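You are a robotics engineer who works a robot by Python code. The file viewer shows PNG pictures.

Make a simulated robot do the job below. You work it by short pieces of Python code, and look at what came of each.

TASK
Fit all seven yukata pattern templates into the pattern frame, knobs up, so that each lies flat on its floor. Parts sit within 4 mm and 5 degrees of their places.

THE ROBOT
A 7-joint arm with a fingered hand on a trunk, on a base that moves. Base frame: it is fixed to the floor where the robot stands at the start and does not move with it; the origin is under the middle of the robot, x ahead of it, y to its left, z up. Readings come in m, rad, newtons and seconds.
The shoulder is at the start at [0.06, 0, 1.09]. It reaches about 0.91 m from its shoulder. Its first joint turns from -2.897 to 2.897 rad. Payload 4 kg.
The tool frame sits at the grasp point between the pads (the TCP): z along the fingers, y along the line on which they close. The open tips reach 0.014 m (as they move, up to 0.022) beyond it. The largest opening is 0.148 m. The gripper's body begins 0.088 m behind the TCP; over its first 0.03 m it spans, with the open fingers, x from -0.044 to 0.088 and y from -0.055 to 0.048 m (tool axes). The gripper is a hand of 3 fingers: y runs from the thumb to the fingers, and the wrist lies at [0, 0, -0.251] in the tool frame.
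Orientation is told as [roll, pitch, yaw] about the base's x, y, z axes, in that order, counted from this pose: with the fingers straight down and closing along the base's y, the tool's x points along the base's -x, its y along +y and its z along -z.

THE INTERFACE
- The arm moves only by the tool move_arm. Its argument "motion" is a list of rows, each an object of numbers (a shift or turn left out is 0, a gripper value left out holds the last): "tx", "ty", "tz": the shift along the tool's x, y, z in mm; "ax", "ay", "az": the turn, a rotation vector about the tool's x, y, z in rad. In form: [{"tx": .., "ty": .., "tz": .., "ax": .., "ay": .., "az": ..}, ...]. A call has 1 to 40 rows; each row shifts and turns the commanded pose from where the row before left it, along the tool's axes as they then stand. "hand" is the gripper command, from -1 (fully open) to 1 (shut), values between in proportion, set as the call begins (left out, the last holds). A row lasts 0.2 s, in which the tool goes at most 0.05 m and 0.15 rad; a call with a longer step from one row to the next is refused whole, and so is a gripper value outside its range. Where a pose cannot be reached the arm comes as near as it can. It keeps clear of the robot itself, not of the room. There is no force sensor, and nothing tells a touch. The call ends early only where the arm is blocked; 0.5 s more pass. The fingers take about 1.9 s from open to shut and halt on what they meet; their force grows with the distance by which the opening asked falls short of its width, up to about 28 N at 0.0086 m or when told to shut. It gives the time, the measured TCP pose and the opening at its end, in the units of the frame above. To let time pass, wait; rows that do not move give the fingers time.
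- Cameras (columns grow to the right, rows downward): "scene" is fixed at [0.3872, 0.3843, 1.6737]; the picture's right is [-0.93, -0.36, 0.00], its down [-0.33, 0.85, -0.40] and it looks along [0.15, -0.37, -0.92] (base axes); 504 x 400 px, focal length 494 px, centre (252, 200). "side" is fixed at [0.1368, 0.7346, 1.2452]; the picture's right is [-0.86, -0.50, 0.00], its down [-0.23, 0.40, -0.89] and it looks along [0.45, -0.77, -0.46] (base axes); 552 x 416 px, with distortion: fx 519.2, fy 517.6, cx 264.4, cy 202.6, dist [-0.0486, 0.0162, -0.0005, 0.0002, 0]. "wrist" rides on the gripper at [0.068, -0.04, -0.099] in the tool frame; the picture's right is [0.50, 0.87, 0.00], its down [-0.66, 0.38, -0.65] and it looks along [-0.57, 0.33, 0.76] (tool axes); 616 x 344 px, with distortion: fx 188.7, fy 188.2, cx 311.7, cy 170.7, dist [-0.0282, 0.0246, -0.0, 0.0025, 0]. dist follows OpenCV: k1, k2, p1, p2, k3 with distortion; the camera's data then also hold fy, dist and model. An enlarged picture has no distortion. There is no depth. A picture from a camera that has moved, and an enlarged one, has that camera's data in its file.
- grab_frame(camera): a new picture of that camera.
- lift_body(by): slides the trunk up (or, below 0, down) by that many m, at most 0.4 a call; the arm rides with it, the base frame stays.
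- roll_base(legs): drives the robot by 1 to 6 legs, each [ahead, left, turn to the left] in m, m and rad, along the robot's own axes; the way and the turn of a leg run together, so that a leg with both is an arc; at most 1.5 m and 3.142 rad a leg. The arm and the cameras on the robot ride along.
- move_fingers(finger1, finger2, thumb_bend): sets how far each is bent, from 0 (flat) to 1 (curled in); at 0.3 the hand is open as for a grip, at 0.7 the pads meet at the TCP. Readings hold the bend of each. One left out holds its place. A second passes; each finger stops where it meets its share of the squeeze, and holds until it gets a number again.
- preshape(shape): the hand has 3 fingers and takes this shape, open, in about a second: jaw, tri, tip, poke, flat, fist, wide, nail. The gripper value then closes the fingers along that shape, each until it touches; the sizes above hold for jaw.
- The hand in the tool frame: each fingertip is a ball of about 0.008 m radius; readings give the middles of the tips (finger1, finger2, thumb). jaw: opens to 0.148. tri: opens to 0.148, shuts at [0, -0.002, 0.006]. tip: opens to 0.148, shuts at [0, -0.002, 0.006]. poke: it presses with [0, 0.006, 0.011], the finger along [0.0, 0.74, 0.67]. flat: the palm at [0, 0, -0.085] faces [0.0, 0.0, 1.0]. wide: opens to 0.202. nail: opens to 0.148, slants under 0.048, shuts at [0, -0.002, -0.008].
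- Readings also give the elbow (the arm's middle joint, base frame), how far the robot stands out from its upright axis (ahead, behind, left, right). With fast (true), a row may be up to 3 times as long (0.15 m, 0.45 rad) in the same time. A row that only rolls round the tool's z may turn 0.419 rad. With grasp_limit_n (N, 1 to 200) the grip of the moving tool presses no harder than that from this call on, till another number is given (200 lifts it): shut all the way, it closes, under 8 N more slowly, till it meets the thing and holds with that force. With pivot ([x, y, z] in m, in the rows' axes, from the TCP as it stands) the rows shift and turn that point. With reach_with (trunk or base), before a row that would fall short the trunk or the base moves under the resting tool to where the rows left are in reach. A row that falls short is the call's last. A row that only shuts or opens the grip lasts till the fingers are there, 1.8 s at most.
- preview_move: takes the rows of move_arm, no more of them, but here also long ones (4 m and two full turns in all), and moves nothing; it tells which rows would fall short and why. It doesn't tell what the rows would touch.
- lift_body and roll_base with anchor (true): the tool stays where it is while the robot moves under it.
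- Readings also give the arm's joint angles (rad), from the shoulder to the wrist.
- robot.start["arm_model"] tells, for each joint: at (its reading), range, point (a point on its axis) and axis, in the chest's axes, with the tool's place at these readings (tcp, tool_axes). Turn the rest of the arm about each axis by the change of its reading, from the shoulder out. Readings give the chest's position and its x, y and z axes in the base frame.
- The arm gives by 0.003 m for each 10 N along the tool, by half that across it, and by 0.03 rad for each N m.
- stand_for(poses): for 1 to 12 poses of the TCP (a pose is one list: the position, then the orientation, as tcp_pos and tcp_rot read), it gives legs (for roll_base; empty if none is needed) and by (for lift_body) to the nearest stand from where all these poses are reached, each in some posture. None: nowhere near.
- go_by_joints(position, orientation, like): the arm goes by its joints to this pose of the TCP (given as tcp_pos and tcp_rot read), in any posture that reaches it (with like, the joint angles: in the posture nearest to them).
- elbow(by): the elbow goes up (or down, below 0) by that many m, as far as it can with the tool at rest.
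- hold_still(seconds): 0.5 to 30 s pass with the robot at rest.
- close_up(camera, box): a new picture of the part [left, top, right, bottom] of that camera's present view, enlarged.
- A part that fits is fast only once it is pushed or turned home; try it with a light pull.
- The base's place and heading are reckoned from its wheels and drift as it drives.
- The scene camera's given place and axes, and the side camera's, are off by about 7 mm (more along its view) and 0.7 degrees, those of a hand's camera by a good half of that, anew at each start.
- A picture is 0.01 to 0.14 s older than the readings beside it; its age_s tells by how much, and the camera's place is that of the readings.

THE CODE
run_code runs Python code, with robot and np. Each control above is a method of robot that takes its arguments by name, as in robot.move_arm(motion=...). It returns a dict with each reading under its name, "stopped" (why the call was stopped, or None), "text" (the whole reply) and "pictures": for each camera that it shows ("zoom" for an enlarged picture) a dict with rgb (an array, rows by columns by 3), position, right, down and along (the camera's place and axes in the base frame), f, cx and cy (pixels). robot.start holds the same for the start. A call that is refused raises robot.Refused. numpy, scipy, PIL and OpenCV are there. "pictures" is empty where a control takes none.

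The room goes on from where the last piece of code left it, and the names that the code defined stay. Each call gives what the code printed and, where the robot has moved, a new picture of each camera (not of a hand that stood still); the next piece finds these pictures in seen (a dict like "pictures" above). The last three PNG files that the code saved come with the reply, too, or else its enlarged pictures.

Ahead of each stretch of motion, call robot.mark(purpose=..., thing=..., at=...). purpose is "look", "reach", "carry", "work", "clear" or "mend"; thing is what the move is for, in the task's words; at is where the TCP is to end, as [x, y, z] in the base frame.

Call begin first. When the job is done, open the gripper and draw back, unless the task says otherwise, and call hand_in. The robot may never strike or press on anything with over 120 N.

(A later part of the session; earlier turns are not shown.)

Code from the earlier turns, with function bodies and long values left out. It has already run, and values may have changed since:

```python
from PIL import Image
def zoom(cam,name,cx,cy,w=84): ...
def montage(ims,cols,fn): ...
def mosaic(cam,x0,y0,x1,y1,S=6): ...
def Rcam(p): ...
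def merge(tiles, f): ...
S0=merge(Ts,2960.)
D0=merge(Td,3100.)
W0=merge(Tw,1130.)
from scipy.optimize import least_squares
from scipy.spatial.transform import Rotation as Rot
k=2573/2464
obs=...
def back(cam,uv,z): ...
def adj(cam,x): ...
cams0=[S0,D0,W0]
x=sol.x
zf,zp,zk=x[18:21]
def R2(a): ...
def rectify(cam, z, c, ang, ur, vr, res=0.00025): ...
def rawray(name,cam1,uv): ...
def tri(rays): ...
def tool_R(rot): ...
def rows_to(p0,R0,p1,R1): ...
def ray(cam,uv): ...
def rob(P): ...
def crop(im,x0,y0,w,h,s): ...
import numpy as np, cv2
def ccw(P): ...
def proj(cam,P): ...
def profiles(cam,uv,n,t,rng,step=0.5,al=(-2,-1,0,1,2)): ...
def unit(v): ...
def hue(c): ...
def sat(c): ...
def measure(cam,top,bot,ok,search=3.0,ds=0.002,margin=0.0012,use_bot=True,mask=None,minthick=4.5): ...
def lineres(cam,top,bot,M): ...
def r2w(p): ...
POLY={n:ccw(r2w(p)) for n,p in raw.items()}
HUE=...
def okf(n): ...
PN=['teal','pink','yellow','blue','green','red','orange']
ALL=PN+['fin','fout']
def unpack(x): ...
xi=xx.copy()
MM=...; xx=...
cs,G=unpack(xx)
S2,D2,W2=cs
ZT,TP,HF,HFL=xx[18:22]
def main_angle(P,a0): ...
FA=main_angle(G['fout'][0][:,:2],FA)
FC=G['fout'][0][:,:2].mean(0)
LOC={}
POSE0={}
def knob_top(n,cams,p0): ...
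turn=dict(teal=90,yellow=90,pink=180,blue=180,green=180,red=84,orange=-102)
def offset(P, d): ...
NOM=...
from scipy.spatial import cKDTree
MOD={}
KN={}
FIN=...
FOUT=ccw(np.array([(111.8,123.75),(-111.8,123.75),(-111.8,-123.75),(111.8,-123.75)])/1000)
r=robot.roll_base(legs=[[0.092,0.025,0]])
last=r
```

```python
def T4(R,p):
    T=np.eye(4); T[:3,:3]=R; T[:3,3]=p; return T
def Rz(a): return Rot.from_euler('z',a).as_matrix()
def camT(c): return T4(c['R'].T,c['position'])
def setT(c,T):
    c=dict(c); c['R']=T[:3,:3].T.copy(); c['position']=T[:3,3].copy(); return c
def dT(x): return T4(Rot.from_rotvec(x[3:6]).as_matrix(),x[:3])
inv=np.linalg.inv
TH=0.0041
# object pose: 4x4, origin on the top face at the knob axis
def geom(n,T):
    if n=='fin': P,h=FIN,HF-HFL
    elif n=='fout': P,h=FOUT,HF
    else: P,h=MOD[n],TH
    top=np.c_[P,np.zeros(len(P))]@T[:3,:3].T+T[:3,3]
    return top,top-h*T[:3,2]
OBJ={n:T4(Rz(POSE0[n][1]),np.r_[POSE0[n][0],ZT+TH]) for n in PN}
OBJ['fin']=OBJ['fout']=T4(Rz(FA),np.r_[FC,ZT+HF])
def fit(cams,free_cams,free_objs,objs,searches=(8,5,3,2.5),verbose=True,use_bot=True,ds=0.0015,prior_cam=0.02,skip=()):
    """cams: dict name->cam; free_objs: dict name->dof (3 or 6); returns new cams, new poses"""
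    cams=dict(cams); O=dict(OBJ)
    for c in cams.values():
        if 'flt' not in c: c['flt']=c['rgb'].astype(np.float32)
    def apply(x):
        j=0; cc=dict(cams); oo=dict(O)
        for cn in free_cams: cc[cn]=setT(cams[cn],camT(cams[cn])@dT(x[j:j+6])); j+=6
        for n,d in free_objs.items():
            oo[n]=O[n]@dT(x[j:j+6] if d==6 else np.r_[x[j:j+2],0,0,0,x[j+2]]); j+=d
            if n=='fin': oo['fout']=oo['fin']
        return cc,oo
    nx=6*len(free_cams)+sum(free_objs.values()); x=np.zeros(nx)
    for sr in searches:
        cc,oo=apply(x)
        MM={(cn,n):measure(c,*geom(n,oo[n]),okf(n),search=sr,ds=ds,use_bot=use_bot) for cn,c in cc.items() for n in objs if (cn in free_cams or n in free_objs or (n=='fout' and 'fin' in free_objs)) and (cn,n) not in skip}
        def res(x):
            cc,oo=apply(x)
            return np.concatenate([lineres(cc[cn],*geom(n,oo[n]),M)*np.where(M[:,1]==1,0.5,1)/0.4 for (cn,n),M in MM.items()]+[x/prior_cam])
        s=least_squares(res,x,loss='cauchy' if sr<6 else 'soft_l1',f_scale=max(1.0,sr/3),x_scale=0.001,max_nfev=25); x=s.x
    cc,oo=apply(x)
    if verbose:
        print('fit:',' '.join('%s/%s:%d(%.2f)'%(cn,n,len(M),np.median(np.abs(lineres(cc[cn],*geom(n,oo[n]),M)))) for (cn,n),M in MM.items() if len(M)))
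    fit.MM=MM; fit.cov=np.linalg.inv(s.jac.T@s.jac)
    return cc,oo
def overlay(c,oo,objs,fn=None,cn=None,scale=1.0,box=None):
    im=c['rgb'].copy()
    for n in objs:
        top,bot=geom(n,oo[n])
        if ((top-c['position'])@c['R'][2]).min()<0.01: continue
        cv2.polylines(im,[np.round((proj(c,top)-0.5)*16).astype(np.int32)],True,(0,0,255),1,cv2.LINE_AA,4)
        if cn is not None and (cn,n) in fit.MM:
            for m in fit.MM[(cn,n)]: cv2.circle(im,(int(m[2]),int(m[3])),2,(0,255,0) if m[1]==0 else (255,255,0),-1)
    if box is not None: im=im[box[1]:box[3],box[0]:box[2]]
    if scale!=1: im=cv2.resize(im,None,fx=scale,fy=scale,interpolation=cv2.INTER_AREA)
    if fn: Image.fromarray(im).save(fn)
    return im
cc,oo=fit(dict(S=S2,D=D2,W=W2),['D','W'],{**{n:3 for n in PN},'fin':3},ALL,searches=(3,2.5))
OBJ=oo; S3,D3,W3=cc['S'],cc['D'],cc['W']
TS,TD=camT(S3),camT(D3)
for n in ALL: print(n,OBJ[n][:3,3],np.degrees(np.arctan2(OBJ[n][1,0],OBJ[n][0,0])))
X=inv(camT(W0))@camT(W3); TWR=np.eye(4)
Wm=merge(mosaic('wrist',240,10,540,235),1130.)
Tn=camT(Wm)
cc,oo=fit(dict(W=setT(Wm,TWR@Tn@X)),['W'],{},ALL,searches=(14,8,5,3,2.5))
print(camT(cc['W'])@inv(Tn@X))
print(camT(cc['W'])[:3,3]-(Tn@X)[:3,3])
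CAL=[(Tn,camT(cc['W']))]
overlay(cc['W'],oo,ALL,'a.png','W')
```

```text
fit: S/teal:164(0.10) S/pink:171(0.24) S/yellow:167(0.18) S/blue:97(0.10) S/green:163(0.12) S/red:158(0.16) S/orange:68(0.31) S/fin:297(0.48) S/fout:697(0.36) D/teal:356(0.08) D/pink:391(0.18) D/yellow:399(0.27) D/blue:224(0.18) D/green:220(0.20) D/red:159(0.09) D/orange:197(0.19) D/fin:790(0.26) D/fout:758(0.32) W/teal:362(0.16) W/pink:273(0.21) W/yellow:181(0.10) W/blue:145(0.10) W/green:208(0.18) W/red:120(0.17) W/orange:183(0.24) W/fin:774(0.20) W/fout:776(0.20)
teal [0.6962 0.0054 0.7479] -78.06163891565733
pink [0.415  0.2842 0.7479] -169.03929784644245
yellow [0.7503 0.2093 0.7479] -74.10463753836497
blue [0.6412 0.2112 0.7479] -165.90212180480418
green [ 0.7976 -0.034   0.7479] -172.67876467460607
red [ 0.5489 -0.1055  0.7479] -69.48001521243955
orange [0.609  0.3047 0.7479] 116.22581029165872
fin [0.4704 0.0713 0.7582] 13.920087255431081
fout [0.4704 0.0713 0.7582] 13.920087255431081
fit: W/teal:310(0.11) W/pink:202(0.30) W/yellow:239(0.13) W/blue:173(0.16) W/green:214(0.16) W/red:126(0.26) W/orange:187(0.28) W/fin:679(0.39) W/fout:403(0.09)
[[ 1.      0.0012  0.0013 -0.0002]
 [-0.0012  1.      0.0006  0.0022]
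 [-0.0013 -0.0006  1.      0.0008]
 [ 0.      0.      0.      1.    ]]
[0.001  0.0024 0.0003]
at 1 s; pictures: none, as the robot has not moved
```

```python
from scipy.interpolate import CubicSpline, PchipInterpolator
from scipy.spatial.transform import Slerp
D180=np.diag([-1,1,-1.])
def toolT(r): return T4(tool_R(r['tcp_rot']),np.array(r['tcp_pos']))
def pose(p,yaw_deg): return T4(Rz(np.radians(yaw_deg))@D180,np.array(p,float))
def yaw_of(T):
    M=T[:3,:3]@D180; return np.degrees(np.arctan2(M[1,0],M[0,0]))
def rows_of(T0,Ts):
    rows=[]
    for T in Ts:
        d=inv(T0)@T; a=Rot.from_matrix(d[:3,:3]).as_rotvec(); t=d[:3,3]*1000
        rows.append({k_:round(float(v),5) for k_,v in zip(('tx','ty','tz','ax','ay','az'),np.r_[t,a])}); T0=T
    return rows
def path(T0,T1,ctrl=(),turn=None,vmax=0.04,wmax=0.135,rot_span=(0,1),nmin=3):
    """Bezier through control points, eased; turn = yaw change in degrees (any size)"""
    from math import comb
    P=np.array([T0[:3,3],*ctrl,T1[:3,3]],float); m=len(P)-1
    s=np.linspace(0,1,601); B=sum(comb(m,i)*(s**i*(1-s)**(m-i))[:,None]*P[i] for i in range(m+1))
    dy=(yaw_of(T1)-yaw_of(T0)+180)%360-180
    if turn is not None: dy+=360*round((turn-dy)/360)
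    rest=Rot.from_matrix(T1[:3,:3]@(Rz(np.radians(dy))@T0[:3,:3]).T).as_rotvec()
    w=np.clip((s-rot_span[0])/(rot_span[1]-rot_span[0]),0,1); w=0.5*w+0.5*w*w*(3-2*w)
    c=np.r_[0,np.cumsum(np.hypot(np.linalg.norm(np.diff(B,axis=0),axis=1)/vmax,np.diff(w)*(abs(np.radians(dy))+np.linalg.norm(rest))/wmax))]
    L=c[-1]; n=max(int(np.ceil(L+2)),nmin)
    v=np.minimum(np.minimum(np.arange(n)+0.7,n-np.arange(n)-0.4)/2.2,1); q=np.cumsum(v)/v.sum()*L
    out=[]
    for si in np.interp(q,c,s):
        wi=np.interp(si,s,w)
        out.append(T4(Rot.from_rotvec(rest*wi).as_matrix()@Rz(np.radians(dy)*wi)@T0[:3,:3],[np.interp(si,s,B[:,j]) for j in range(3)]))
    out[-1]=T1.copy()
    return out
CMD=toolT(last)
LOG=[]
def go(Ts,**kw):
    global CMD,last
    rows=rows_of(CMD,Ts)
    r=robot.move_arm(motion=rows,**kw); last=r; CMD=Ts[-1].copy()
    e=toolT(r); LOG.append((CMD.copy(),e,r['joint angles']))
    print('rows',len(rows),'stopped',r['stopped'],'tcp',r['tcp_pos'],r['tcp_rot'],'err mm',np.round((e[:3,3]-CMD[:3,3])*1000,2),'err mrad',np.round(Rot.from_matrix(e[:3,:3]@CMD[:3,:3].T).as_rotvec()*1000,1))
    print('gap',r['finger_gap'],'tips',r['fingertips'],'q',r['joint angles'],'chest',r['chest position'],'t',r['clock'])
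    return r
def check(Ts,T0=None):
    print(robot.preview_move(motion=rows_of(CMD,Ts))['text'])
def hand_for(gap): return 1-2*gap/0.148
T1=pose([0.6955,0.0035,0.795],-18)
Ts=path(CMD,T1,ctrl=[(0.60,-0.03,0.95),(0.6955,0.0035,0.89)])
check(Ts)
robot.mark(purpose='reach',thing='BACK template',at=T1[:3,3].tolist())
r=go(Ts,hand=hand_for(0.042)); print(r['text'])
```

```text
every row is in reach
fingertips at the last pose, as now bent (base frame): [[0.641, 0.066, 0.788], [0.776, 0.022, 0.787], [0.671, -0.073, 0.787]]
rows 11 stopped None tcp [0.6953, 0.0056, 0.7921] [0.003, 0.002, -0.308] err mm [-0.2  2.1 -2.9] err mrad [3.5 1.  6.2]
gap 0.0409 tips [[0.0237, 0.0132, 0.0059], [-0.024, 0.0145, 0.0062], [-0.0006, -0.0289, 0.0059]] q [-0.028, 0.958, -0.098, 1.431, 0.124, 0.761, -1.381] chest [0.0928, 0.0254, 1.0898] t 4.0
clock: 4.0
tcp_pos: [0.6953, 0.0056, 0.7921]
tcp_rot: [0.003, 0.002, -0.308]
finger_gap: 0.0409
shape: jaw
bend: [0.59, 0.59, 0.59]
fingertips: [[0.0237, 0.0132, 0.0059], [-0.024, 0.0145, 0.0062], [-0.0006, -0.0289, 0.0059]]
joint angles: [-0.028, 0.958, -0.098, 1.431, 0.124, 0.761, -1.381]
elbow: [0.4486, 0.0297, 1.2505]
joints allow a turn about the tool's z of: [4.887, -2.269]
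trunk travel left (down, up): [-0.525, 0.065]
robot x, y, heading: [0.0916, 0.0229, -0.004]
stands out: [0.671, 0.331, 0.329, 0.288]
chest position: [0.0928, 0.0254, 1.0898]
chest axes: [[1.0, -0.0016, -0.0001], [0.0016, 1.0, 0.0], [0.0001, 0.0, 1.0]]
at 4 s; pictures: scene, wrist, side
```

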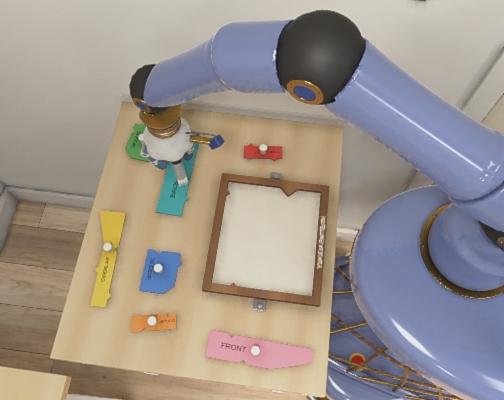

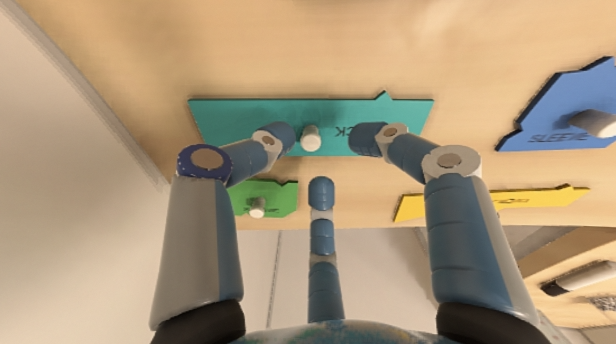

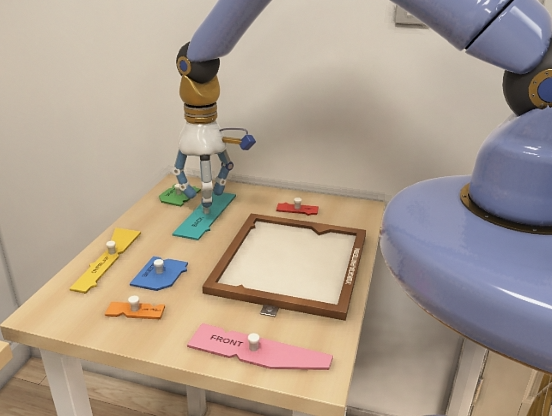

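```python
def snapW(box=(150,40,616,240),S=3.0,f=750.):
    m=merge(mosaic('wrist',*box,S=S),f); m['Tn']=camT(m); return m
def snapF(cam,P,half=0.12,S=6):
    T=TS if cam=='scene' else TD
    p=robot.start['pictures'][cam]; c=setT(dict(f=p['f'],cx=p['cx'],cy=p['cy']),T)
    P=np.array(P,float); pts=np.array([P+[a*half,b*half,0] for a in(-1,1) for b in (-1,1)]) if P.ndim==1 else P
    uv=proj(c,pts); H,W=p['rgb'].shape[:2]
    lo=np.clip(uv.min(0)-4,0,[W,H]); hi=np.clip(uv.max(0)+4,0,[W,H])
    m=merge(mosaic(cam,lo[0],lo[1],hi[0],hi[1],S=S),2960. if cam=='scene' else 3100.)
    return setT(m,T)
Wm=snapW()
TWR=camT(cc['W'])@inv(Tn@X)
cc,oo=fit(dict(W=setT(Wm,TWR@Wm['Tn']@X)),['W'],{},PN,searches=(20,12,8,5,3,2.5))
Tw=camT(cc['W']); CAL.append((Wm['Tn'],Tw))
print('vs predicted',inv(TWR@Wm['Tn']@X)@Tw)
print('sd',np.sqrt(np.diag(fit.cov)))
overlay(cc['W'],oo,PN,'a.png','W',scale=0.85)
Dm=snapF('side',np.array([[0.66,0.0,0.74],[0.73,0.0,0.83],[0.66,0.0,0.83],[0.7,0.04,0.74]]))
Tt=toolT(last)
im=Dm['rgb'].copy()
for t in last['fingertips']:
    P=(TWR@Tt@np.r_[t,1])[:3]; u=proj(Dm,P)[0]; rad=0.008*Dm['f']/((P-Dm['position'])@Dm['R'][2])
    cv2.circle(im,(int(u[0]),int(u[1])),int(rad),(255,0,0),1,cv2.LINE_AA)
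Image.fromarray(cv2.resize(im,None,fx=1.5,fy=1.5)).save('b.png')
```

```text
fit: W/teal:53(0.07) W/yellow:193(0.31) W/blue:60(0.19) W/green:124(0.26)
vs predicted [[ 1.     -0.0003  0.0014 -0.0025]
 [ 0.0003  1.      0.0041 -0.0022]
 [-0.0014 -0.0041  1.     -0.0016]
 [ 0.      0.      0.      1.    ]]
sd [0.0001 0.0001 0.     0.0003 0.0003 0.0001]
at 4 s; pictures: a.png, b.png
```

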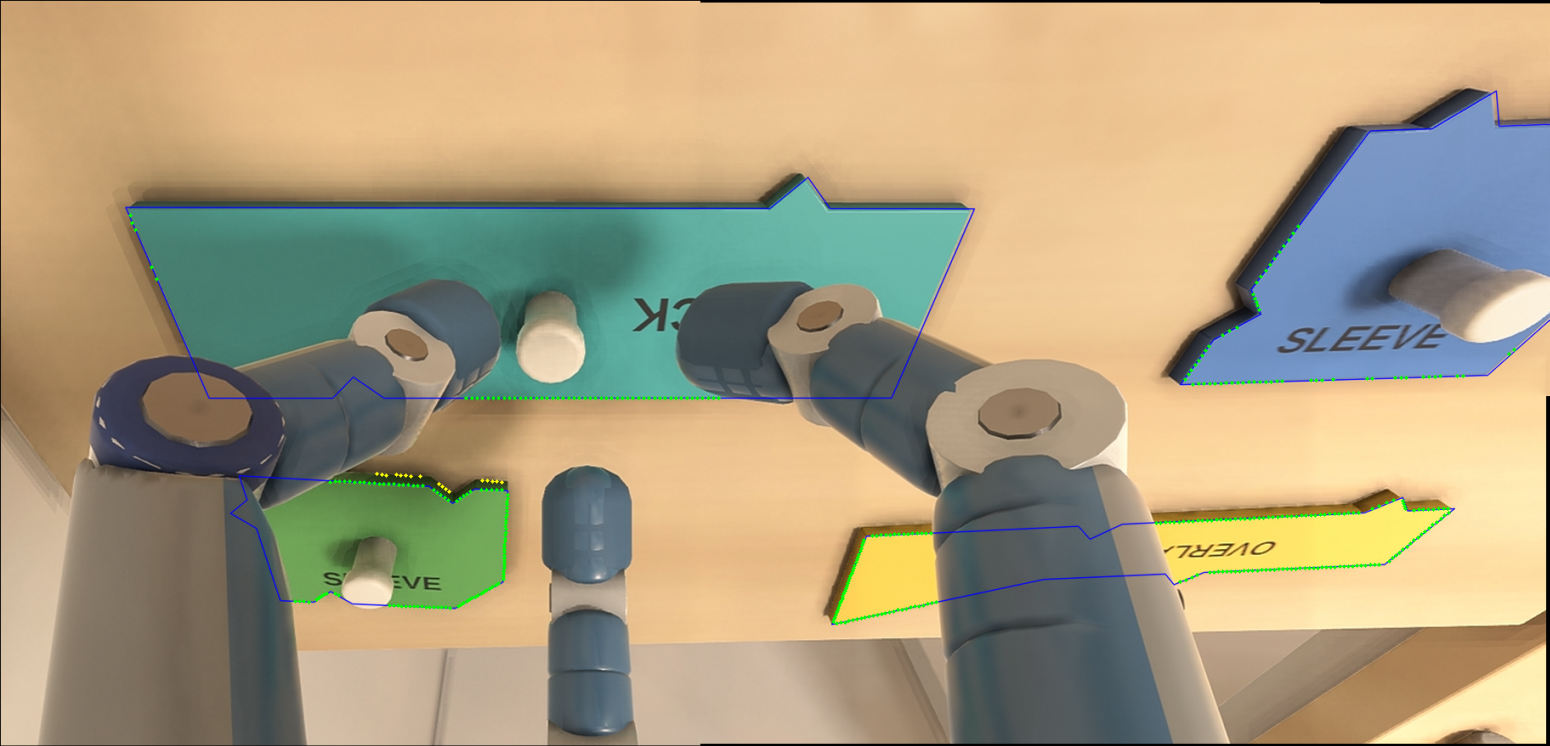

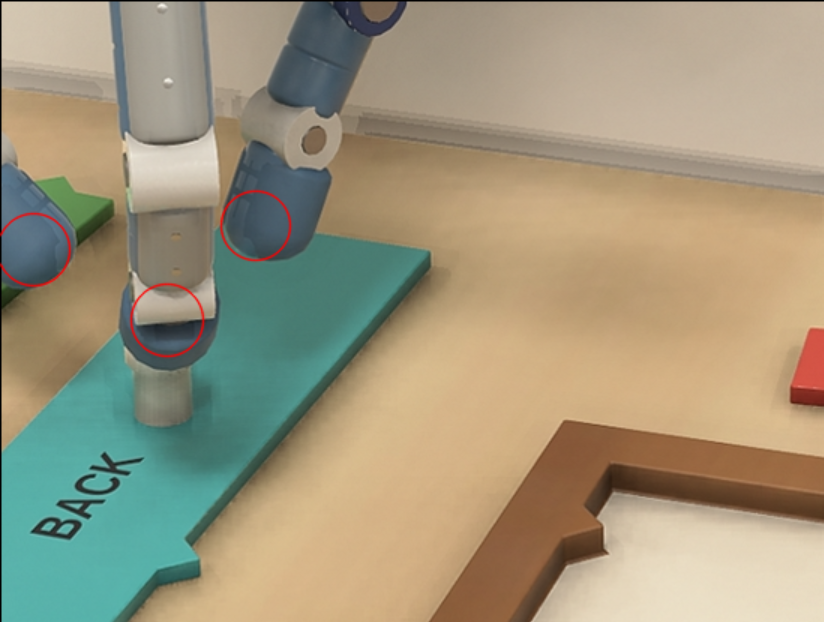

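```python
c=cc['W']
for n in ('teal','blue','yellow','green'):
    M=measure(c,*geom(n,OBJ[n]),okf(n),search=10,ds=0.0015,use_bot=False)
    r_=lineres(c,*geom(n,OBJ[n]),M)
    print(n,[(int(e),int((M[:,0]==e).sum()),round(float(np.median(r_[M[:,0]==e])),1)) for e in np.unique(M[:,0])])
for u in [(200,270),(1100,270),(1120,270),(700,260),(1700,200)]:
    col=c['rgb'][u[1],u[0]]; print(u,col,hue(col),sat(col))
print(c['f'],c['cx'],c['cy'],c['rgb'].shape)
for t in mosaic('wrist',150,40,616,240,S=3): print(t['f'],t['cx'],t['cy'],t['rgb'].shape)
```

```text
teal [(0, 2, -2.6), (1, 4, -2.8), (4, 8, 0.2), (8, 45, 0.1), (9, 19, -3.3)]
blue [(0, 2, -1.8), (6, 10, -0.0), (7, 5, -0.5), (8, 3, -0.2), (9, 8, -0.4), (10, 32, -0.2)]
yellow [(0, 8, 0.5), (1, 4, -1.2), (2, 4, 1.0), (3, 44, -0.1), (6, 14, 0.3), (7, 33, -0.1), (8, 24, 0.1), (11, 4, 0.3), (12, 40, 0.4), (13, 15, -0.4)]
green [(0, 30, 0.1), (1, 5, 0.1), (2, 5, -0.2), (3, 5, -0.1), (4, 19, -0.0), (9, 4, -0.1), (10, 5, -0.6), (11, 2, -0.2), (12, 16, -0.2), (13, 15, -0.5)]
(200, 270) [ 73 133 117] 165.07913791765782 0.45112781954887216
(1100, 270) [109 186 171] 169.412896263958 0.41397849462365593
(1120, 270) [110 187 171] 168.64503765604775 0.4117647058823529
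(700, 260) [ 71 134 120] 167.78365116027274 0.4701492537313433
(1700, 200) [121 149 195] -142.0058593149937 0.37948717948717947
750.0 651.2770137524558 526.7011966422575 (878, 1823, 3)
559.9 486.2 393.2 (346, 616, 3)
562.4 -60.6 393.4 (346, 616, 3)
560.3 -260.0 390.9 (346, 616, 3)
559.9 486.2 83.7 (346, 616, 3)
565.7 -62.7 83.0 (346, 616, 3)
565.7 -265.3 83.0 (346, 616, 3)
at 4 s; pictures: 121_zoom.png, 122_zoom.png, 123_zoom.png
```

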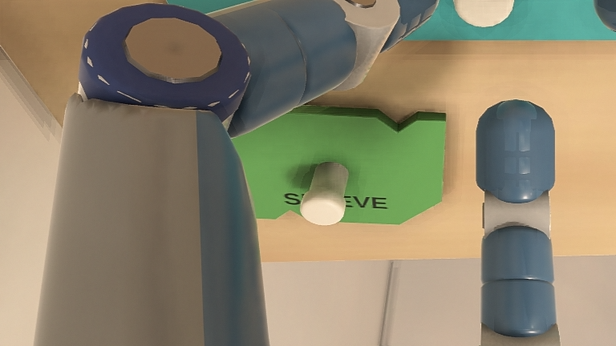

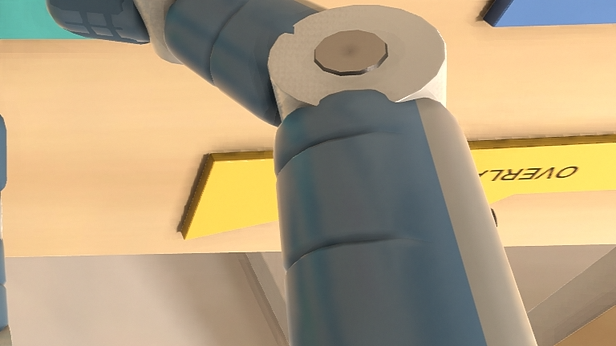

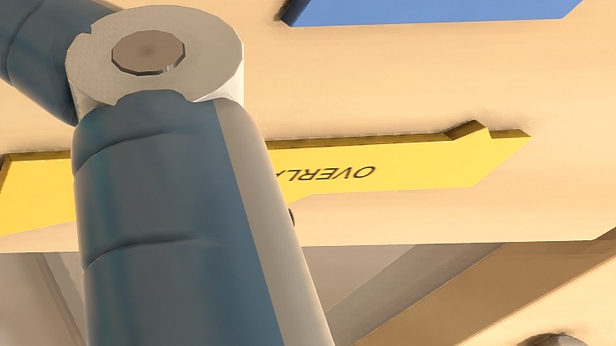

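```python
c=cc['W']
MM={n:measure(c,*geom(n,OBJ[n]),okf(n),search=8,ds=0.0015,use_bot=False) for n in ('teal','blue','yellow','green')}
def rr(x,mode):
    c2=setT(c,camT(c)@dT(x[:6]))
    if mode>=1: c2['f']=c['f']*(1+x[6])
    if mode>=2: c2['cx']=c['cx']+x[7]*750; c2['cy']=c['cy']+x[8]*750
    return c2
for mode in (0,1,2):
    s=least_squares(lambda x:np.concatenate([lineres(rr(x,mode),*geom(n,OBJ[n]),M) for n,M in MM.items()]+[x*1.0]),np.zeros(9),x_scale=0.001,loss='soft_l1',f_scale=1.0)
    print(mode,s.x,np.sqrt(np.mean(s.fun**2)))
    for n,M in MM.items():
        r_=lineres(rr(s.x,mode),*geom(n,OBJ[n]),M)
        print('  ',n,[(int(e),round(float(np.median(r_[M[:,0]==e])),1)) for e in np.unique(M[:,0])])
Image.fromarray(cv2.resize(overlay(c,OBJ,['teal'],box=(860,180,1200,420)),None,fx=3,fy=3)).save('a.png')
```

```text
0 [ 0.0005  0.0001 -0.0004  0.0005 -0.0017  0.0002  0.      0.      0.    ] 0.6519271033648395
   teal [(0, -2.2), (1, -0.9), (4, 0.4), (8, -0.1), (9, -1.8)]
   blue [(0, -1.4), (6, -1.3), (7, -1.8), (8, -0.8), (9, -1.3), (10, -0.1)]
   yellow [(0, 0.4), (1, -1.5), (2, 1.0), (3, -0.1), (6, 0.2), (7, -0.4), (8, 0.1), (11, 0.3), (12, 0.3), (13, -0.7)]
   green [(0, 0.3), (1, 0.2), (2, -0.3), (3, 0.0), (4, 0.0), (9, 0.1), (10, -0.6), (11, 0.1), (12, -0.0), (13, -0.4)]
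1 [ 0.0005  0.0002 -0.      0.001  -0.0019  0.0002 -0.002   0.      0.    ] 0.6494752521582037
   teal [(0, -2.4), (1, -1.1), (4, 0.4), (8, -0.1), (9, -1.8)]
   blue [(0, -1.5), (6, -1.2), (7, -1.6), (8, -0.9), (9, -1.3), (10, -0.0)]
   yellow [(0, 0.5), (1, -1.4), (2, 1.1), (3, -0.1), (6, 0.2), (7, -0.5), (8, 0.1), (11, 0.3), (12, 0.3), (13, -0.7)]
   green [(0, 0.3), (1, 0.2), (2, -0.3), (3, 0.0), (4, 0.0), (9, 0.1), (10, -0.7), (11, 0.2), (12, -0.0), (13, -0.4)]
2 [ 0.0011  0.0002  0.     -0.0006 -0.0017  0.     -0.0022  0.0034  0.0019] 0.6235372361418999
   teal [(0, -2.6), (1, -0.7), (4, -0.4), (8, -0.0), (9, -1.4)]
   blue [(0, -1.4), (6, -1.5), (7, -1.9), (8, -1.0), (9, -1.5), (10, -0.1)]
   yellow [(0, 0.5), (1, -1.1), (2, 1.0), (3, -0.0), (6, 0.2), (7, -0.3), (8, 0.1), (11, 0.3), (12, 0.3), (13, -0.6)]
   green [(0, 0.2), (1, 0.1), (2, -0.3), (3, -0.1), (4, -0.0), (9, 0.2), (10, -0.9), (11, 0.5), (12, 0.1), (13, -0.6)]
at 4 s; pictures: a.png
```

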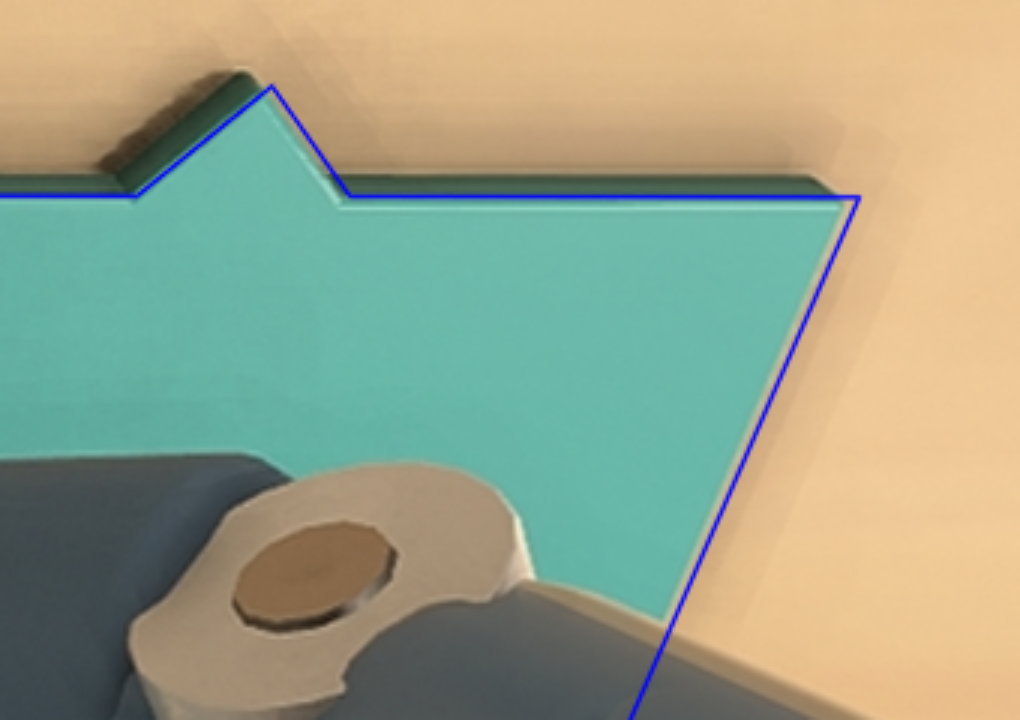

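```python
def tile(cam,box): return robot.close_up(camera=cam,box=list(box))['pictures']['zoom']
def compare(a,b):
    s=a['f']/b['f']; h,w=a['rgb'].shape[:2]
    M=np.array([[s,0,(0.5-b['cx'])*s+a['cx']-0.5],[0,s,(0.5-b['cy'])*s+a['cy']-0.5]])
    ga=cv2.cvtColor(a['rgb'],cv2.COLOR_RGB2GRAY); gb=cv2.warpAffine(cv2.cvtColor(b['rgb'],cv2.COLOR_RGB2GRAY),M,(w,h),flags=cv2.INTER_CUBIC)
    mk=cv2.erode(cv2.warpAffine(np.full(b['rgb'].shape[:2],255,np.uint8),M,(w,h)),np.ones((25,25)),borderValue=0)
    p=cv2.goodFeaturesToTrack(ga,40,0.05,15,mask=(mk>250).astype(np.uint8))
    q,st,er=cv2.calcOpticalFlowPyrLK(ga,gb,p,None,winSize=(15,15),maxLevel=1)
    d=(q-p)[:,0]; print(a['f'],b['f'],len(p),'median',np.median(d,0),'mad',np.median(np.abs(d-np.median(d,0)),0))
    A=np.c_[p[:,0]-p[:,0].mean(0),np.ones(len(p))]; print(np.linalg.lstsq(A,d,rcond=None)[0].T)
A=tile('wrist',(330,80,535,195)); B=tile('wrist',(411,60,616,175)); C=tile('wrist',(360,85,462,142)); E=tile('wrist',(240,90,445,205)); F_=tile('wrist',(510,80,612,137))
compare(A,B);compare(A,C);compare(A,E);compare(B,F_)
def okf(n):
    h0,dh,s0=HUE[n]
    def isc(c): return abs((hue(c)-h0+180)%360-180)<dh and sat(c)>s0
    def ok(c,kind,co,th):
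        if kind==1: return abs((hue(c)-h0+180)%360-180)<dh+25 and sat(c)>s0*0.6
        if not isc(c): return False
        if th>0.7: return abs((hue(co)-h0+180)%360-180)<dh+35 or co.max()<70
        return True
    return ok
HUE['blue']=(-144,10,0.3)
Wm=snapW(box=(150,40,616,240),S=6,f=1130.)
cc,oo=fit(dict(W=setT(Wm,Tw)),['W'],{},PN,searches=(12,8,6,4),use_bot=False)
c=cc['W']
for n in ('teal','blue','yellow','green'):
    M=measure(c,*geom(n,OBJ[n]),okf(n),search=8,ds=0.0015,use_bot=False)
    r_=lineres(c,*geom(n,OBJ[n]),M)
    print(n,[(int(e),int((M[:,0]==e).sum()),round(float(np.median(r_[M[:,0]==e])),1)) for e in np.unique(M[:,0])])
print(inv(TWR@Wm['Tn']@X)@camT(c))
overlay(c,oo,PN,'a.png','W',scale=0.6)
```

```text
564.7 564.1 27 median [-0.1226 -0.0536] mad [0.1793 0.1003]
[[ 0.0017  0.0015  0.0789]
 [-0.0006  0.0007 -0.0742]]
564.7 1135.9 14 median [ 0.1336 -0.1689] mad [0.4178 0.3239]
[[ 0.0035 -0.0023  0.4725]
 [ 0.0063  0.0089 -0.3544]]
564.7 563.0 31 median [ 0.2266 -0.0525] mad [0.5081 0.3629]
[[ 0.0072 -0.0049  1.2028]
 [-0.002  -0.0023  0.0558]]
564.1 1120.6 16 median [0.0754 0.0435] mad [1.1596 1.608 ]
[[0.1304 0.0962 6.014 ]
 [0.0144 0.0352 1.9265]]
fit: W/teal:195(0.65) W/yellow:193(0.51) W/blue:109(0.12) W/green:109(0.53)
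teal [(0, 13, -4.1), (1, 4, -1.9), (2, 4, -0.1), (3, 87, -0.1), (4, 20, 0.2), (8, 49, -0.6), (9, 19, -3.7)]
blue [(0, 8, -3.7), (4, 4, -0.5), (5, 4, -2.3), (6, 22, 0.1), (7, 5, -0.5), (8, 5, -0.5), (9, 8, -0.4), (10, 53, -0.0)]
yellow [(0, 8, 0.9), (1, 4, -4.7), (2, 4, 2.4), (3, 44, 0.2), (6, 14, 0.7), (7, 33, -0.8), (8, 25, 0.1), (11, 4, -0.1), (12, 40, 0.5), (13, 16, -2.1)]
green [(0, 30, 0.3), (1, 5, 0.5), (2, 5, -0.9), (3, 5, 1.2), (4, 19, 0.3), (9, 5, 0.2), (10, 5, -1.1), (11, 3, 0.3), (12, 16, -0.0), (13, 15, -0.7)]
[[ 1.     -0.0006 -0.0007 -0.0021]
 [ 0.0006  1.      0.0041 -0.0022]
 [ 0.0007 -0.0041  1.     -0.0018]
 [ 0.      0.      0.      1.    ]]
at 4 s; pictures: a.png
```

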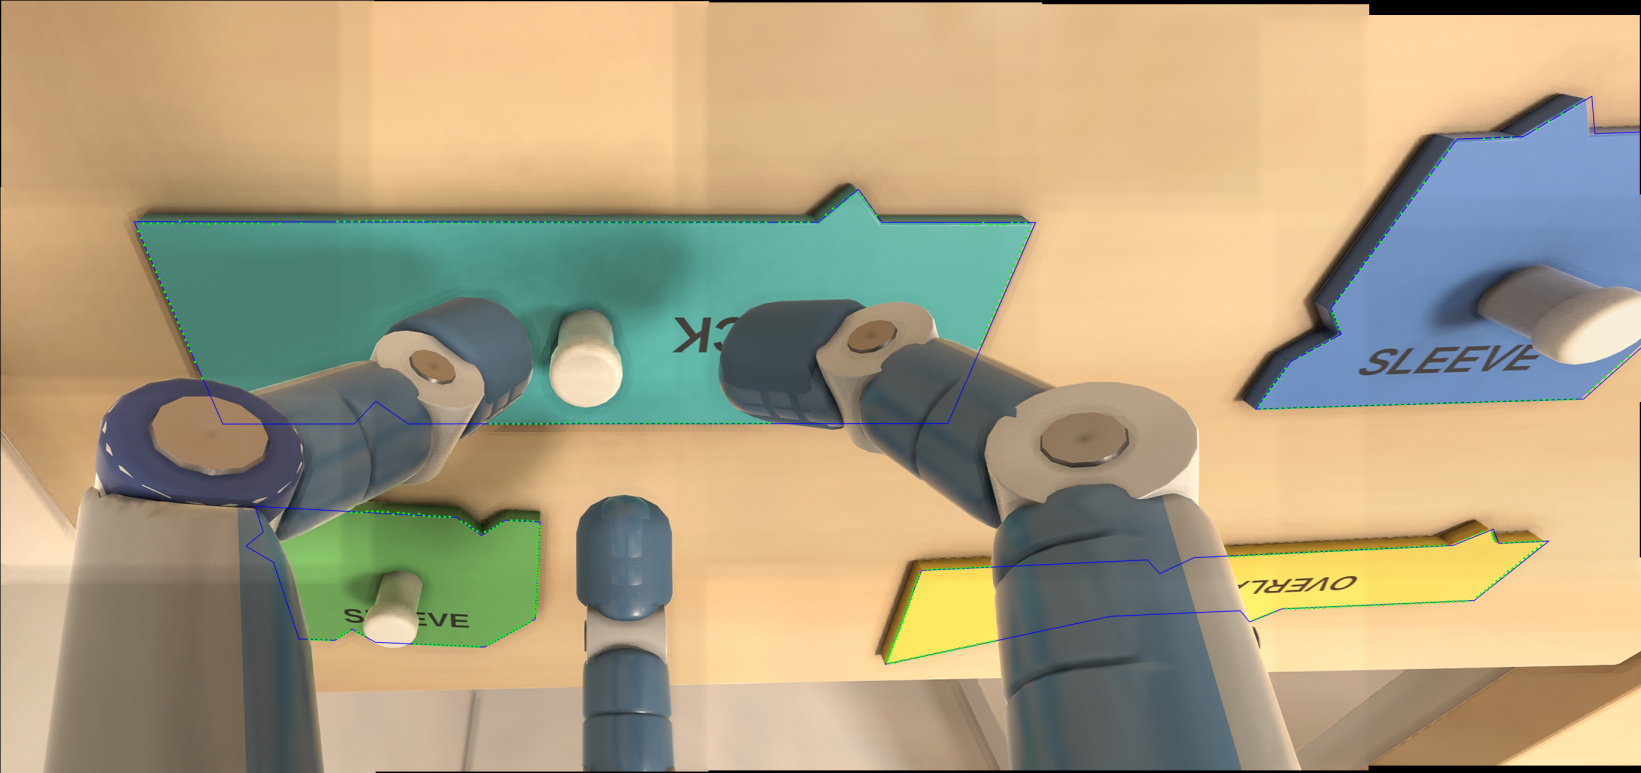

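```python
def proj(cam,P):
    P=np.atleast_2d(P); q=(P-cam['position'])@cam['R'].T
    x=q[:,0]/q[:,2]; y=q[:,1]/q[:,2]
    k=cam.get('k')
    if k is not None:
        r2=np.minimum(x*x+y*y,4.0); s=1+k[4]*r2+k[5]*r2*r2+k[8]*r2**3
        x,y=(x*s+2*k[6]*x*y+k[7]*(r2+2*x*x))*(1+k[0])+k[2],(y*s+k[6]*(r2+2*y*y)+2*k[7]*x*y)*(1+k[0]+k[1])+k[3]
    return np.c_[cam['f']*x+cam['cx'],cam['f']*y+cam['cy']]
from scipy.sparse import lil_matrix
KK={'S':np.zeros(9),'D':np.zeros(9),'W':np.zeros(9)}
VIEWS=[dict(kind='S',cam=S3,objs={n:n+'0' for n in PN}),dict(kind='D',cam=D3,objs={n:n+'0' for n in PN}),dict(kind='W',cam=W3,objs={n:n+'0' for n in PN}),
       dict(kind='W',cam=c,objs={n:n+'0' for n in ('teal','blue','yellow','green')},noframe=True)]
ST={n+'0':OBJ[n].copy() for n in PN}   # states of objects
def bundle(searches=(6,4,3),ds=0.002,show=True):
    global KK,TS,TD
    for sr in searches:
        MMs=[]
        for v in VIEWS:
            v['cam']['k']=KK[v['kind']]
            d={n:measure(v['cam'],*geom(n,ST[s_]),okf(n),search=sr,ds=ds,use_bot=False) for n,s_ in v['objs'].items()}
            if not v.get('noframe'):
                for n in ('fin','fout'): d[n]=measure(v['cam'],*geom(n,OBJ['fin']),okf(n),search=sr,ds=ds,use_bot=False)
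            MMs.append({n:M for n,M in d.items() if len(M)})
        sts=list(ST); dof={s_:(6 if s_.endswith('h') else 3) for s_ in sts}
        wi=[i for i,v in enumerate(VIEWS) if v['kind']=='W']
        def ap(x):
            K={kk:KK[kk]+x[9*i:9*i+9] for i,kk in enumerate('SDW')}
            Tf={'S':TS@dT(x[27:33]),'D':TD@dT(x[33:39])}; j=39; cams=[]
            for v in VIEWS:
                if v['kind']=='W': T=camT(v['cam'])@dT(x[j:j+6]); j+=6
                else: T=Tf[v['kind']]
                c_=setT(v['cam'],T); c_['k']=K[v['kind']]; cams.append(c_)
            st={}
            for s_ in sts:
                st[s_]=ST[s_]@dT(x[j:j+6] if dof[s_]==6 else np.r_[x[j:j+2],0,0,0,x[j+2]]); j+=dof[s_]
            return K,Tf,cams,st
        nx=39+6*len(wi)+sum(dof.values())
        sk=dict(S=np.array([5e-3,1e-3,3e-3,3e-3,1e-5,1e-5,1e-5,1e-5,1e-6]),D=np.array([5e-3,2e-3,3e-3,3e-3,1e-2,1e-2,1e-3,1e-3,1e-6]),W=np.array([1e-2,3e-3,1e-2,1e-2,1e-2,1e-2,2e-3,2e-3,1e-3]))
        def parts(x):
            K,Tf,cams,st=ap(x)
            return [(i,n,lineres(cams[i],*geom(n,OBJ['fin'] if n in('fin','fout') else st[VIEWS[i]['objs'][n]]),M)) for i,d in enumerate(MMs) for n,M in d.items()],K
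        def res(x):
            pr,K=parts(x)
            return np.concatenate([p[2]/0.5 for p in pr]+[K[kk]/sk[kk]*3 for kk in 'SDW']+[x[27:]/0.02])
        s=least_squares(res,np.zeros(nx),x_scale=0.001,loss='soft_l1',max_nfev=12)
        pr,_=parts(s.x); KK,Tf,cams,st=ap(s.x); TS,TD=Tf['S'],Tf['D']; ST.update(st)
        for v,c_ in zip(VIEWS,cams): v['cam']=c_
    for kk in 'SDW': print(kk,KK[kk])
    for i in range(len(VIEWS)): print(i,VIEWS[i]['kind'],' '.join('%s:%d(%.2f,%.2f)'%(n,len(r_),np.median(r_),np.percentile(np.abs(r_),80)) for j,n,r_ in pr if j==i))
bundle()
for n in PN: print(n,(ST[n+'0'][:3,3]-OBJ[n][:3,3])*1000)
print(TS[:3,3]-S0['position'],TD[:3,3]-D0['position'],VIEWS[2]['cam']['position']-W0['position'])
```

```text
S [ 0.0008  0.0001 -0.0033  0.0028 -0.     -0.     -0.      0.     -0.    ]
D [-0.0058 -0.0148 -0.0011  0.0002 -0.0004  0.0026 -0.0001 -0.0008  0.    ]
W [-0.001  -0.0032 -0.0033  0.0052 -0.0052  0.0027  0.0011 -0.0005 -0.0009]
0 S teal:120(-0.15,0.27) pink:127(-0.19,0.50) yellow:120(-0.10,0.25) blue:72(0.14,0.28) green:94(0.07,0.30) red:88(0.05,0.30) orange:54(-0.14,2.26) fin:109(0.02,0.20) fout:386(0.10,0.23)
1 D teal:233(0.01,0.22) pink:198(0.15,0.54) yellow:202(0.11,0.41) blue:130(0.08,0.52) green:106(-0.04,0.34) red:83(0.24,0.33) orange:94(0.10,0.30) fin:400(-0.02,0.35) fout:464(-0.03,0.47)
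2 W teal:222(0.03,0.20) pink:136(-0.20,0.42) yellow:135(0.02,0.22) blue:107(-0.09,0.43) green:120(-0.01,0.40) red:74(0.08,0.42) orange:89(-0.33,0.52) fin:387(-0.16,0.39) fout:458(-0.13,0.42)
3 W teal:143(-0.23,1.25) blue:88(-0.21,0.70) yellow:144(0.24,0.64) green:78(0.23,1.09)
teal [-0.0809 -0.1662  0.    ]
pink [-0.1091  0.1086  0.    ]
yellow [-0.1262  0.046   0.    ]
blue [-0.2294  0.2424  0.    ]
green [-0.105  -0.0592  0.    ]
red [-0.0905 -0.0321  0.    ]
orange [-0.1351 -0.0038  0.    ]
[-0.0024  0.0024  0.0025] [ 0.0056 -0.0086  0.0017] [0.002  0.0008 0.0005]
at 4 s; pictures: none, as the robot has not moved
```

```python
c=dict(VIEWS[3]['cam'])
for n in ('teal','green','blue'):
    M=measure(c,*geom(n,ST[n+'0']),okf(n),search=7,ds=0.005,use_bot=False); r_=lineres(c,*geom(n,ST[n+'0']),M)
    for e in np.unique(M[:,0]): print(n,int(e),[(int(m[2]),round(float(q),1)) for m,q in zip(M[M[:,0]==e],r_[M[:,0]==e])])
Image.fromarray(np.vstack([cv2.resize(c['rgb'][330:400,200:1750],(1550,560),interpolation=cv2.INTER_CUBIC)])).save('a.png')
```

```text
teal 0 [(1694, -1.4), (1654, -4.4), (1615, -4.5)]
teal 1 [(1448, 0.0)]
teal 2 [(1393, -0.2)]
teal 3 [(1331, -0.5), (1291, -0.4), (1251, -0.4), (1211, -0.2), (1171, -0.2), (1132, -0.0), (1092, 0.0), (1052, 0.2), (1012, 0.1), (972, 0.1), (932, 0.2), (892, 0.2), (852, 0.2), (812, 0.5), (772, -0.8), (732, -0.8), (692, 2.4), (652, 2.4), (613, 2.3), (573, 2.3), (493, 2.6), (453, -1.3), (413, -0.8), (373, -0.8), (333, -0.6), (293, 4.0), (253, -0.1)]
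teal 4 [(237, -0.5), (253, -0.1), (269, -0.0), (284, 0.1), (298, 0.2), (325, 0.6)]
teal 8 [(829, 0.3), (861, 0.4), (893, 0.5), (924, -0.8), (956, -0.4), (987, -0.3), (1019, -0.3), (1051, -0.2), (1082, -0.2), (1114, -0.1), (1145, -0.4), (1177, -0.4), (1208, -0.4), (1240, -0.2), (1272, -0.1)]
teal 9 [(1634, -1.8), (1648, -1.8), (1662, -1.7), (1677, -1.5), (1693, -1.5), (1709, -1.4)]
green 0 [(892, 0.4), (893, 0.6), (895, 0.9), (895, 0.8), (896, 0.3), (896, 0.4), (897, 0.4), (898, -0.2), (899, -0.3)]
green 1 [(871, 1.4)]
green 2 [(822, -1.1)]
green 3 [(782, 1.1)]
green 4 [(739, 0.4), (711, -0.3), (682, 1.8), (653, -0.5), (624, 1.9), (594, -1.1)]
green 9 [(517, 0.7), (540, 0.5)]
green 10 [(572, -1.3)]
green 12 [(692, 0.5), (717, 0.2), (741, 0.2), (765, 0.3), (789, 0.2)]
green 13 [(820, -0.5), (838, -0.6), (858, -0.4), (877, -0.7)]
blue 0 [(2655, -0.6), (2686, -0.2), (2718, 0.5)]
blue 3 [(2646, 0.9)]
blue 4 [(2588, -1.4)]
blue 5 [(2501, 1.0)]
blue 6 [(2399, -0.2), (2363, -0.0), (2330, -0.2), (2298, -0.4), (2268, -0.7), (2238, -0.7)]
blue 7 [(2227, -0.4)]
blue 8 [(2193, -0.4)]
blue 9 [(2134, 0.4), (2110, -0.4)]
blue 10 [(2117, 0.4), (2150, 0.2), (2183, 0.1), (2216, 0.1), (2248, 0.1), (2281, -0.1), (2314, -0.1), (2347, -0.1), (2380, -0.2), (2413, -0.1), (2446, -0.3), (2479, -0.4), (2512, -0.5), (2545, -0.6), (2577, -0.7), (2610, -0.8)]
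at 4 s; pictures: a.png
```

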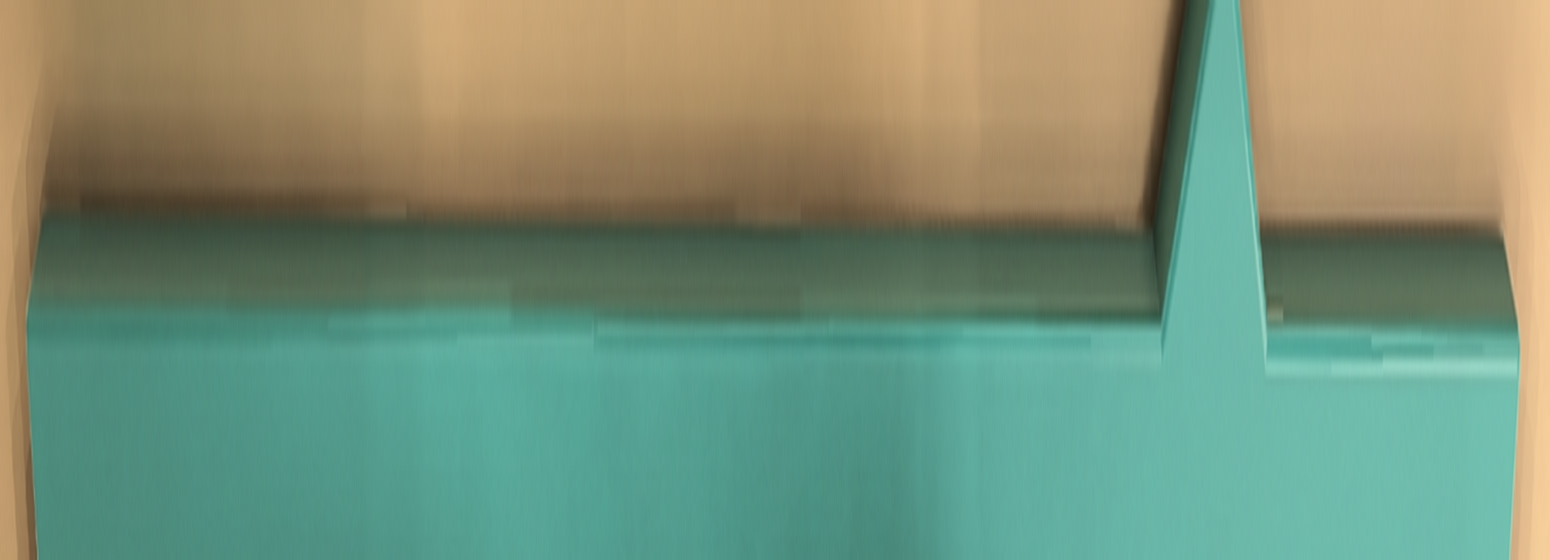

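```python
RHO=0.0005; RHOF=0.0005
def lineres(cam,top,bot,M,rho=None,weights=False):
    if len(M)==0: return np.zeros(0)
    rho=RHO if rho is None else rho
    N=len(top); i=M[:,0].astype(int); k=M[:,1:2]
    A=top[i]*(1-k)+bot[i]*k; B=top[(i+1)%N]*(1-k)+bot[(i+1)%N]*k
    P=A+(B-A)*M[:,4:5]; e=unit(B-A); up=unit(top[0]-bot[0]); no=np.cross(e,up)
    v=cam['position']-P; vis=np.sum(v*no,1)>0
    n=unit(np.cross(v,e)); n*=np.sign(np.sum(n*no,1))[:,None]
    a=np.abs(np.sum(n*no,1)); b=np.abs(n@up)
    crease=vis&(k[:,0]==0)
    P=P-np.where(crease[:,None],0.29*rho*(no+up),n*(rho*(a+b-1))[:,None])
    p=proj(cam,P); t=unit(proj(cam,P+e*1e-3)-p); d=M[:,2:4]-p
    r=t[:,0]*d[:,1]-t[:,1]*d[:,0]
    if weights:
        sc=cam['f']/((P-cam['position'])@cam['R'][2])
        sig=np.hypot(0.3,sc*np.where(crease,0.00025,np.where(k[:,0]==1,0.00012,0.00005)))
        return r/sig
    return r
def bundle(searches=(6,4,3),ds=0.002):
    global TS,TD,RHO,RHOF,TH,HF,HFL
    for sr in searches:
        MMs=[]
        for v in VIEWS:
            v['cam'].pop('k',None)
            d={n:measure(v['cam'],*geom(n,ST[s_]),okf(n),search=sr,ds=ds) for n,s_ in v['objs'].items()}
            if not v.get('noframe'):
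                for n in ('fin','fout'): d[n]=measure(v['cam'],*geom(n,OBJ['fin']),okf(n),search=sr,ds=ds)
            MMs.append({n:M for n,M in d.items() if len(M)})
        sts=list(ST); dof={s_:(6 if s_.endswith('h') else 3) for s_ in sts}
        wi=[i for i,v in enumerate(VIEWS) if v['kind']=='W']
        g0=np.array([RHO,RHOF,TH,HF,HFL])
        def ap(x):
            global RHO,RHOF,TH,HF,HFL
            RHO,RHOF,TH,HF,HFL=g0+x[:5]
            Tf={'S':TS@dT(x[5:11]),'D':TD@dT(x[11:17])}; j=17; cams=[]
            for v in VIEWS:
                if v['kind']=='W': T=camT(v['cam'])@dT(x[j:j+6]); j+=6
                else: T=Tf[v['kind']]
                cams.append(setT(v['cam'],T))
            st={}; zt=OBJ['fin'][2,3]-HF
            for s_ in sts:
                st[s_]=ST[s_]@dT(x[j:j+6] if dof[s_]==6 else np.r_[x[j:j+2],0,0,0,x[j+2]]); j+=dof[s_]
                if dof[s_]==3: st[s_][2,3]=zt+TH+(0 if s_.endswith('0') else HFL)
            return Tf,cams,st
        nx=17+6*len(wi)+sum(dof.values())
        def parts(x,w=True):
            Tf,cams,st=ap(x)
            return [(i,n,lineres(cams[i],*geom(n,OBJ['fin'] if n in('fin','fout') else st[VIEWS[i]['objs'][n]]),M,RHOF if n in('fin','fout') else RHO,w)) for i,d in enumerate(MMs) for n,M in d.items()]
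        s=least_squares(lambda x:np.concatenate([p[2] for p in parts(x)]+[x/0.02]),np.zeros(nx),x_scale=0.001,loss='soft_l1',max_nfev=12)
        pr=parts(s.x,False); Tf,cams,st=ap(s.x); TS,TD=Tf['S'],Tf['D']; ST.update(st)
        for v,c_ in zip(VIEWS,cams): v['cam']=c_
    print('rho,rhof,TH,HF,HFL',np.array([RHO,RHOF,TH,HF,HFL])*1000)
    for i in range(len(VIEWS)): print(i,VIEWS[i]['kind'],' '.join('%s:%d(%.2f,%.2f)'%(n,len(r_),np.median(r_),np.percentile(np.abs(r_),80)) for j,n,r_ in pr if j==i))
TS,TD=camT(S3),camT(D3)
VIEWS[0]['cam']=dict(S3);VIEWS[1]['cam']=dict(D3);VIEWS[2]['cam']=dict(W3);VIEWS[3]['cam']=dict(cc['W'])
ST={n+'0':OBJ[n].copy() for n in PN}
bundle(searches=(6,4,3,3))
for n in PN: print(n,(ST[n+'0'][:3,3]-OBJ[n][:3,3])*1000)
print(TS[:3,3]-S0['position'],TD[:3,3]-D0['position'],VIEWS[2]['cam']['position']-W0['position'])
print(inv(TWR@Wm['Tn']@X)@camT(VIEWS[3]['cam']))
```

```text
rho,rhof,TH,HF,HFL [ 0.1841 -0.0225  4.2817 14.3386  6.9594]
0 S teal:123(-0.12,0.23) pink:127(-0.17,0.55) yellow:123(-0.11,0.30) blue:71(-0.04,0.39) green:119(0.13,0.30) red:126(0.09,0.29) orange:50(-0.15,2.64) fin:211(0.42,0.76) fout:507(0.11,0.47)
1 D teal:347(-0.15,0.67) pink:290(0.33,0.55) yellow:298(0.17,0.53) blue:188(-0.04,0.56) green:163(0.08,0.34) red:121(0.26,0.36) orange:145(0.31,0.55) fin:592(0.05,0.82) fout:572(0.13,0.71)
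2 W teal:311(-0.04,0.90) pink:180(-0.08,0.48) yellow:201(0.26,0.43) blue:135(-0.13,0.92) green:160(-0.19,0.49) red:89(0.05,0.41) orange:137(-0.18,0.36) fin:576(-0.11,0.42) fout:580(-0.07,0.56)
3 W teal:154(-0.00,0.64) blue:68(0.04,0.43) yellow:221(0.28,0.96) green:103(0.51,1.70)
teal [ 0.0102 -0.0334  0.1599]
pink [0.0201 0.0125 0.1599]
yellow [-0.1361  0.0407  0.1599]
blue [-0.0526  0.0895  0.1599]
green [-0.1201  0.0388  0.1599]
red [-0.0149  0.0181  0.1599]
orange [-0.0453 -0.0696  0.1599]
[-0.0021  0.0002  0.0031] [ 0.001  -0.0012 -0.003 ] [ 0.0005  0.0002 -0.0001]
[[ 1.     -0.      0.0004 -0.002 ]
 [ 0.      1.      0.0009 -0.0015]
 [-0.0004 -0.0009  1.     -0.0021]
 [ 0.      0.      0.      1.    ]]
at 4 s; pictures: none, as the robot has not moved
```

```python
RHO=0.0003;RHOF=0.0001
for n in PN: OBJ[n]=ST[n+'0'].copy()
ZT=OBJ['fin'][2,3]-HF; print('table',ZT,'piece top',ZT+TH,'floor',ZT+HFL)
def circ(im,c,T,r,z,col):
    a=np.linspace(0,2*np.pi,60); P=np.c_[r*np.cos(a),r*np.sin(a),np.full(60,z)]@T[:3,:3].T+T[:3,3]
    cv2.polylines(im,[np.round((proj(c,P)-0.5)*16).astype(np.int32)],True,col,1,cv2.LINE_AA,4)
def sub(c,P,half,s):
    u=proj(c,P)[0]; x0,y0=int(u[0]-half),int(u[1]-half)
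    im=np.pad(c['rgb'],((half*2,half*2),(half*2,half*2),(0,0)))[y0+2*half:y0+4*half,x0+2*half:x0+4*half]
    d=dict(c); d.pop('flt',None); d['rgb']=cv2.resize(im,None,fx=s,fy=s,interpolation=cv2.INTER_CUBIC); d['f']=c['f']*s; d['cx']=(c['cx']-x0)*s; d['cy']=(c['cy']-y0)*s; return d
ims=[]
for c_,n,half,s in ((VIEWS[3]['cam'],'teal',125,2),(VIEWS[3]['cam'],'green',62,4),(VIEWS[1]['cam'],'pink',83,3),(VIEWS[1]['cam'],'teal',62,4),(VIEWS[1]['cam'],'yellow',62,4),(VIEWS[1]['cam'],'red',62,4)):
    d=sub(c_,OBJ[n][:3,3]+[0,0,0.01],half,s); im=d['rgb'].copy()
    circ(im,d,OBJ[n],0.0065,0,(255,0,0));circ(im,d,OBJ[n],0.008,0.014,(0,0,255));circ(im,d,OBJ[n],0.008,0.018,(0,160,0))
    ims.append(np.pad(im,((0,500-im.shape[0]),(0,500-im.shape[1]),(0,0))))
montage(ims,3,'a.png')
Tw=camT(VIEWS[3]['cam']); Tt=toolT(last); NM=inv(Tt)@Wm['Tn']; print(NM)
Tt_w=Tw@inv(X)@inv(NM); print('tool in world via cam',Tt_w,'read',Tt[:3,3])
d=dict(VIEWS[3]['cam']); im=d['rgb'].copy()
for t in last['fingertips']:
    P=(Tt_w@np.r_[t,1])[:3]; u=proj(d,P)[0]; rad=0.008*d['f']/((P-d['position'])@d['R'][2])
    cv2.circle(im,(int(u[0]),int(u[1])),int(rad),(255,0,0),1,cv2.LINE_AA)
Image.fromarray(im[400:1100,550:1550]).save('b.png')
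```

```text
table 0.7438188206362206 piece top 0.7481005075032273 floor 0.7507782705528595
[[ 0.4996 -0.6568 -0.5649  0.0684]
 [ 0.8663  0.3768  0.328  -0.0385]
 [-0.0026 -0.6532  0.7572 -0.0998]
 [ 0.      0.      0.      1.    ]]
tool in world via cam [[-0.9527  0.3041 -0.0015  0.6941]
 [ 0.3041  0.9526  0.0034  0.005 ]
 [ 0.0024  0.0028 -1.      0.7926]
 [ 0.      0.      0.      1.    ]] read [0.6953 0.0056 0.7921]
at 4 s; pictures: a.png, b.png
```

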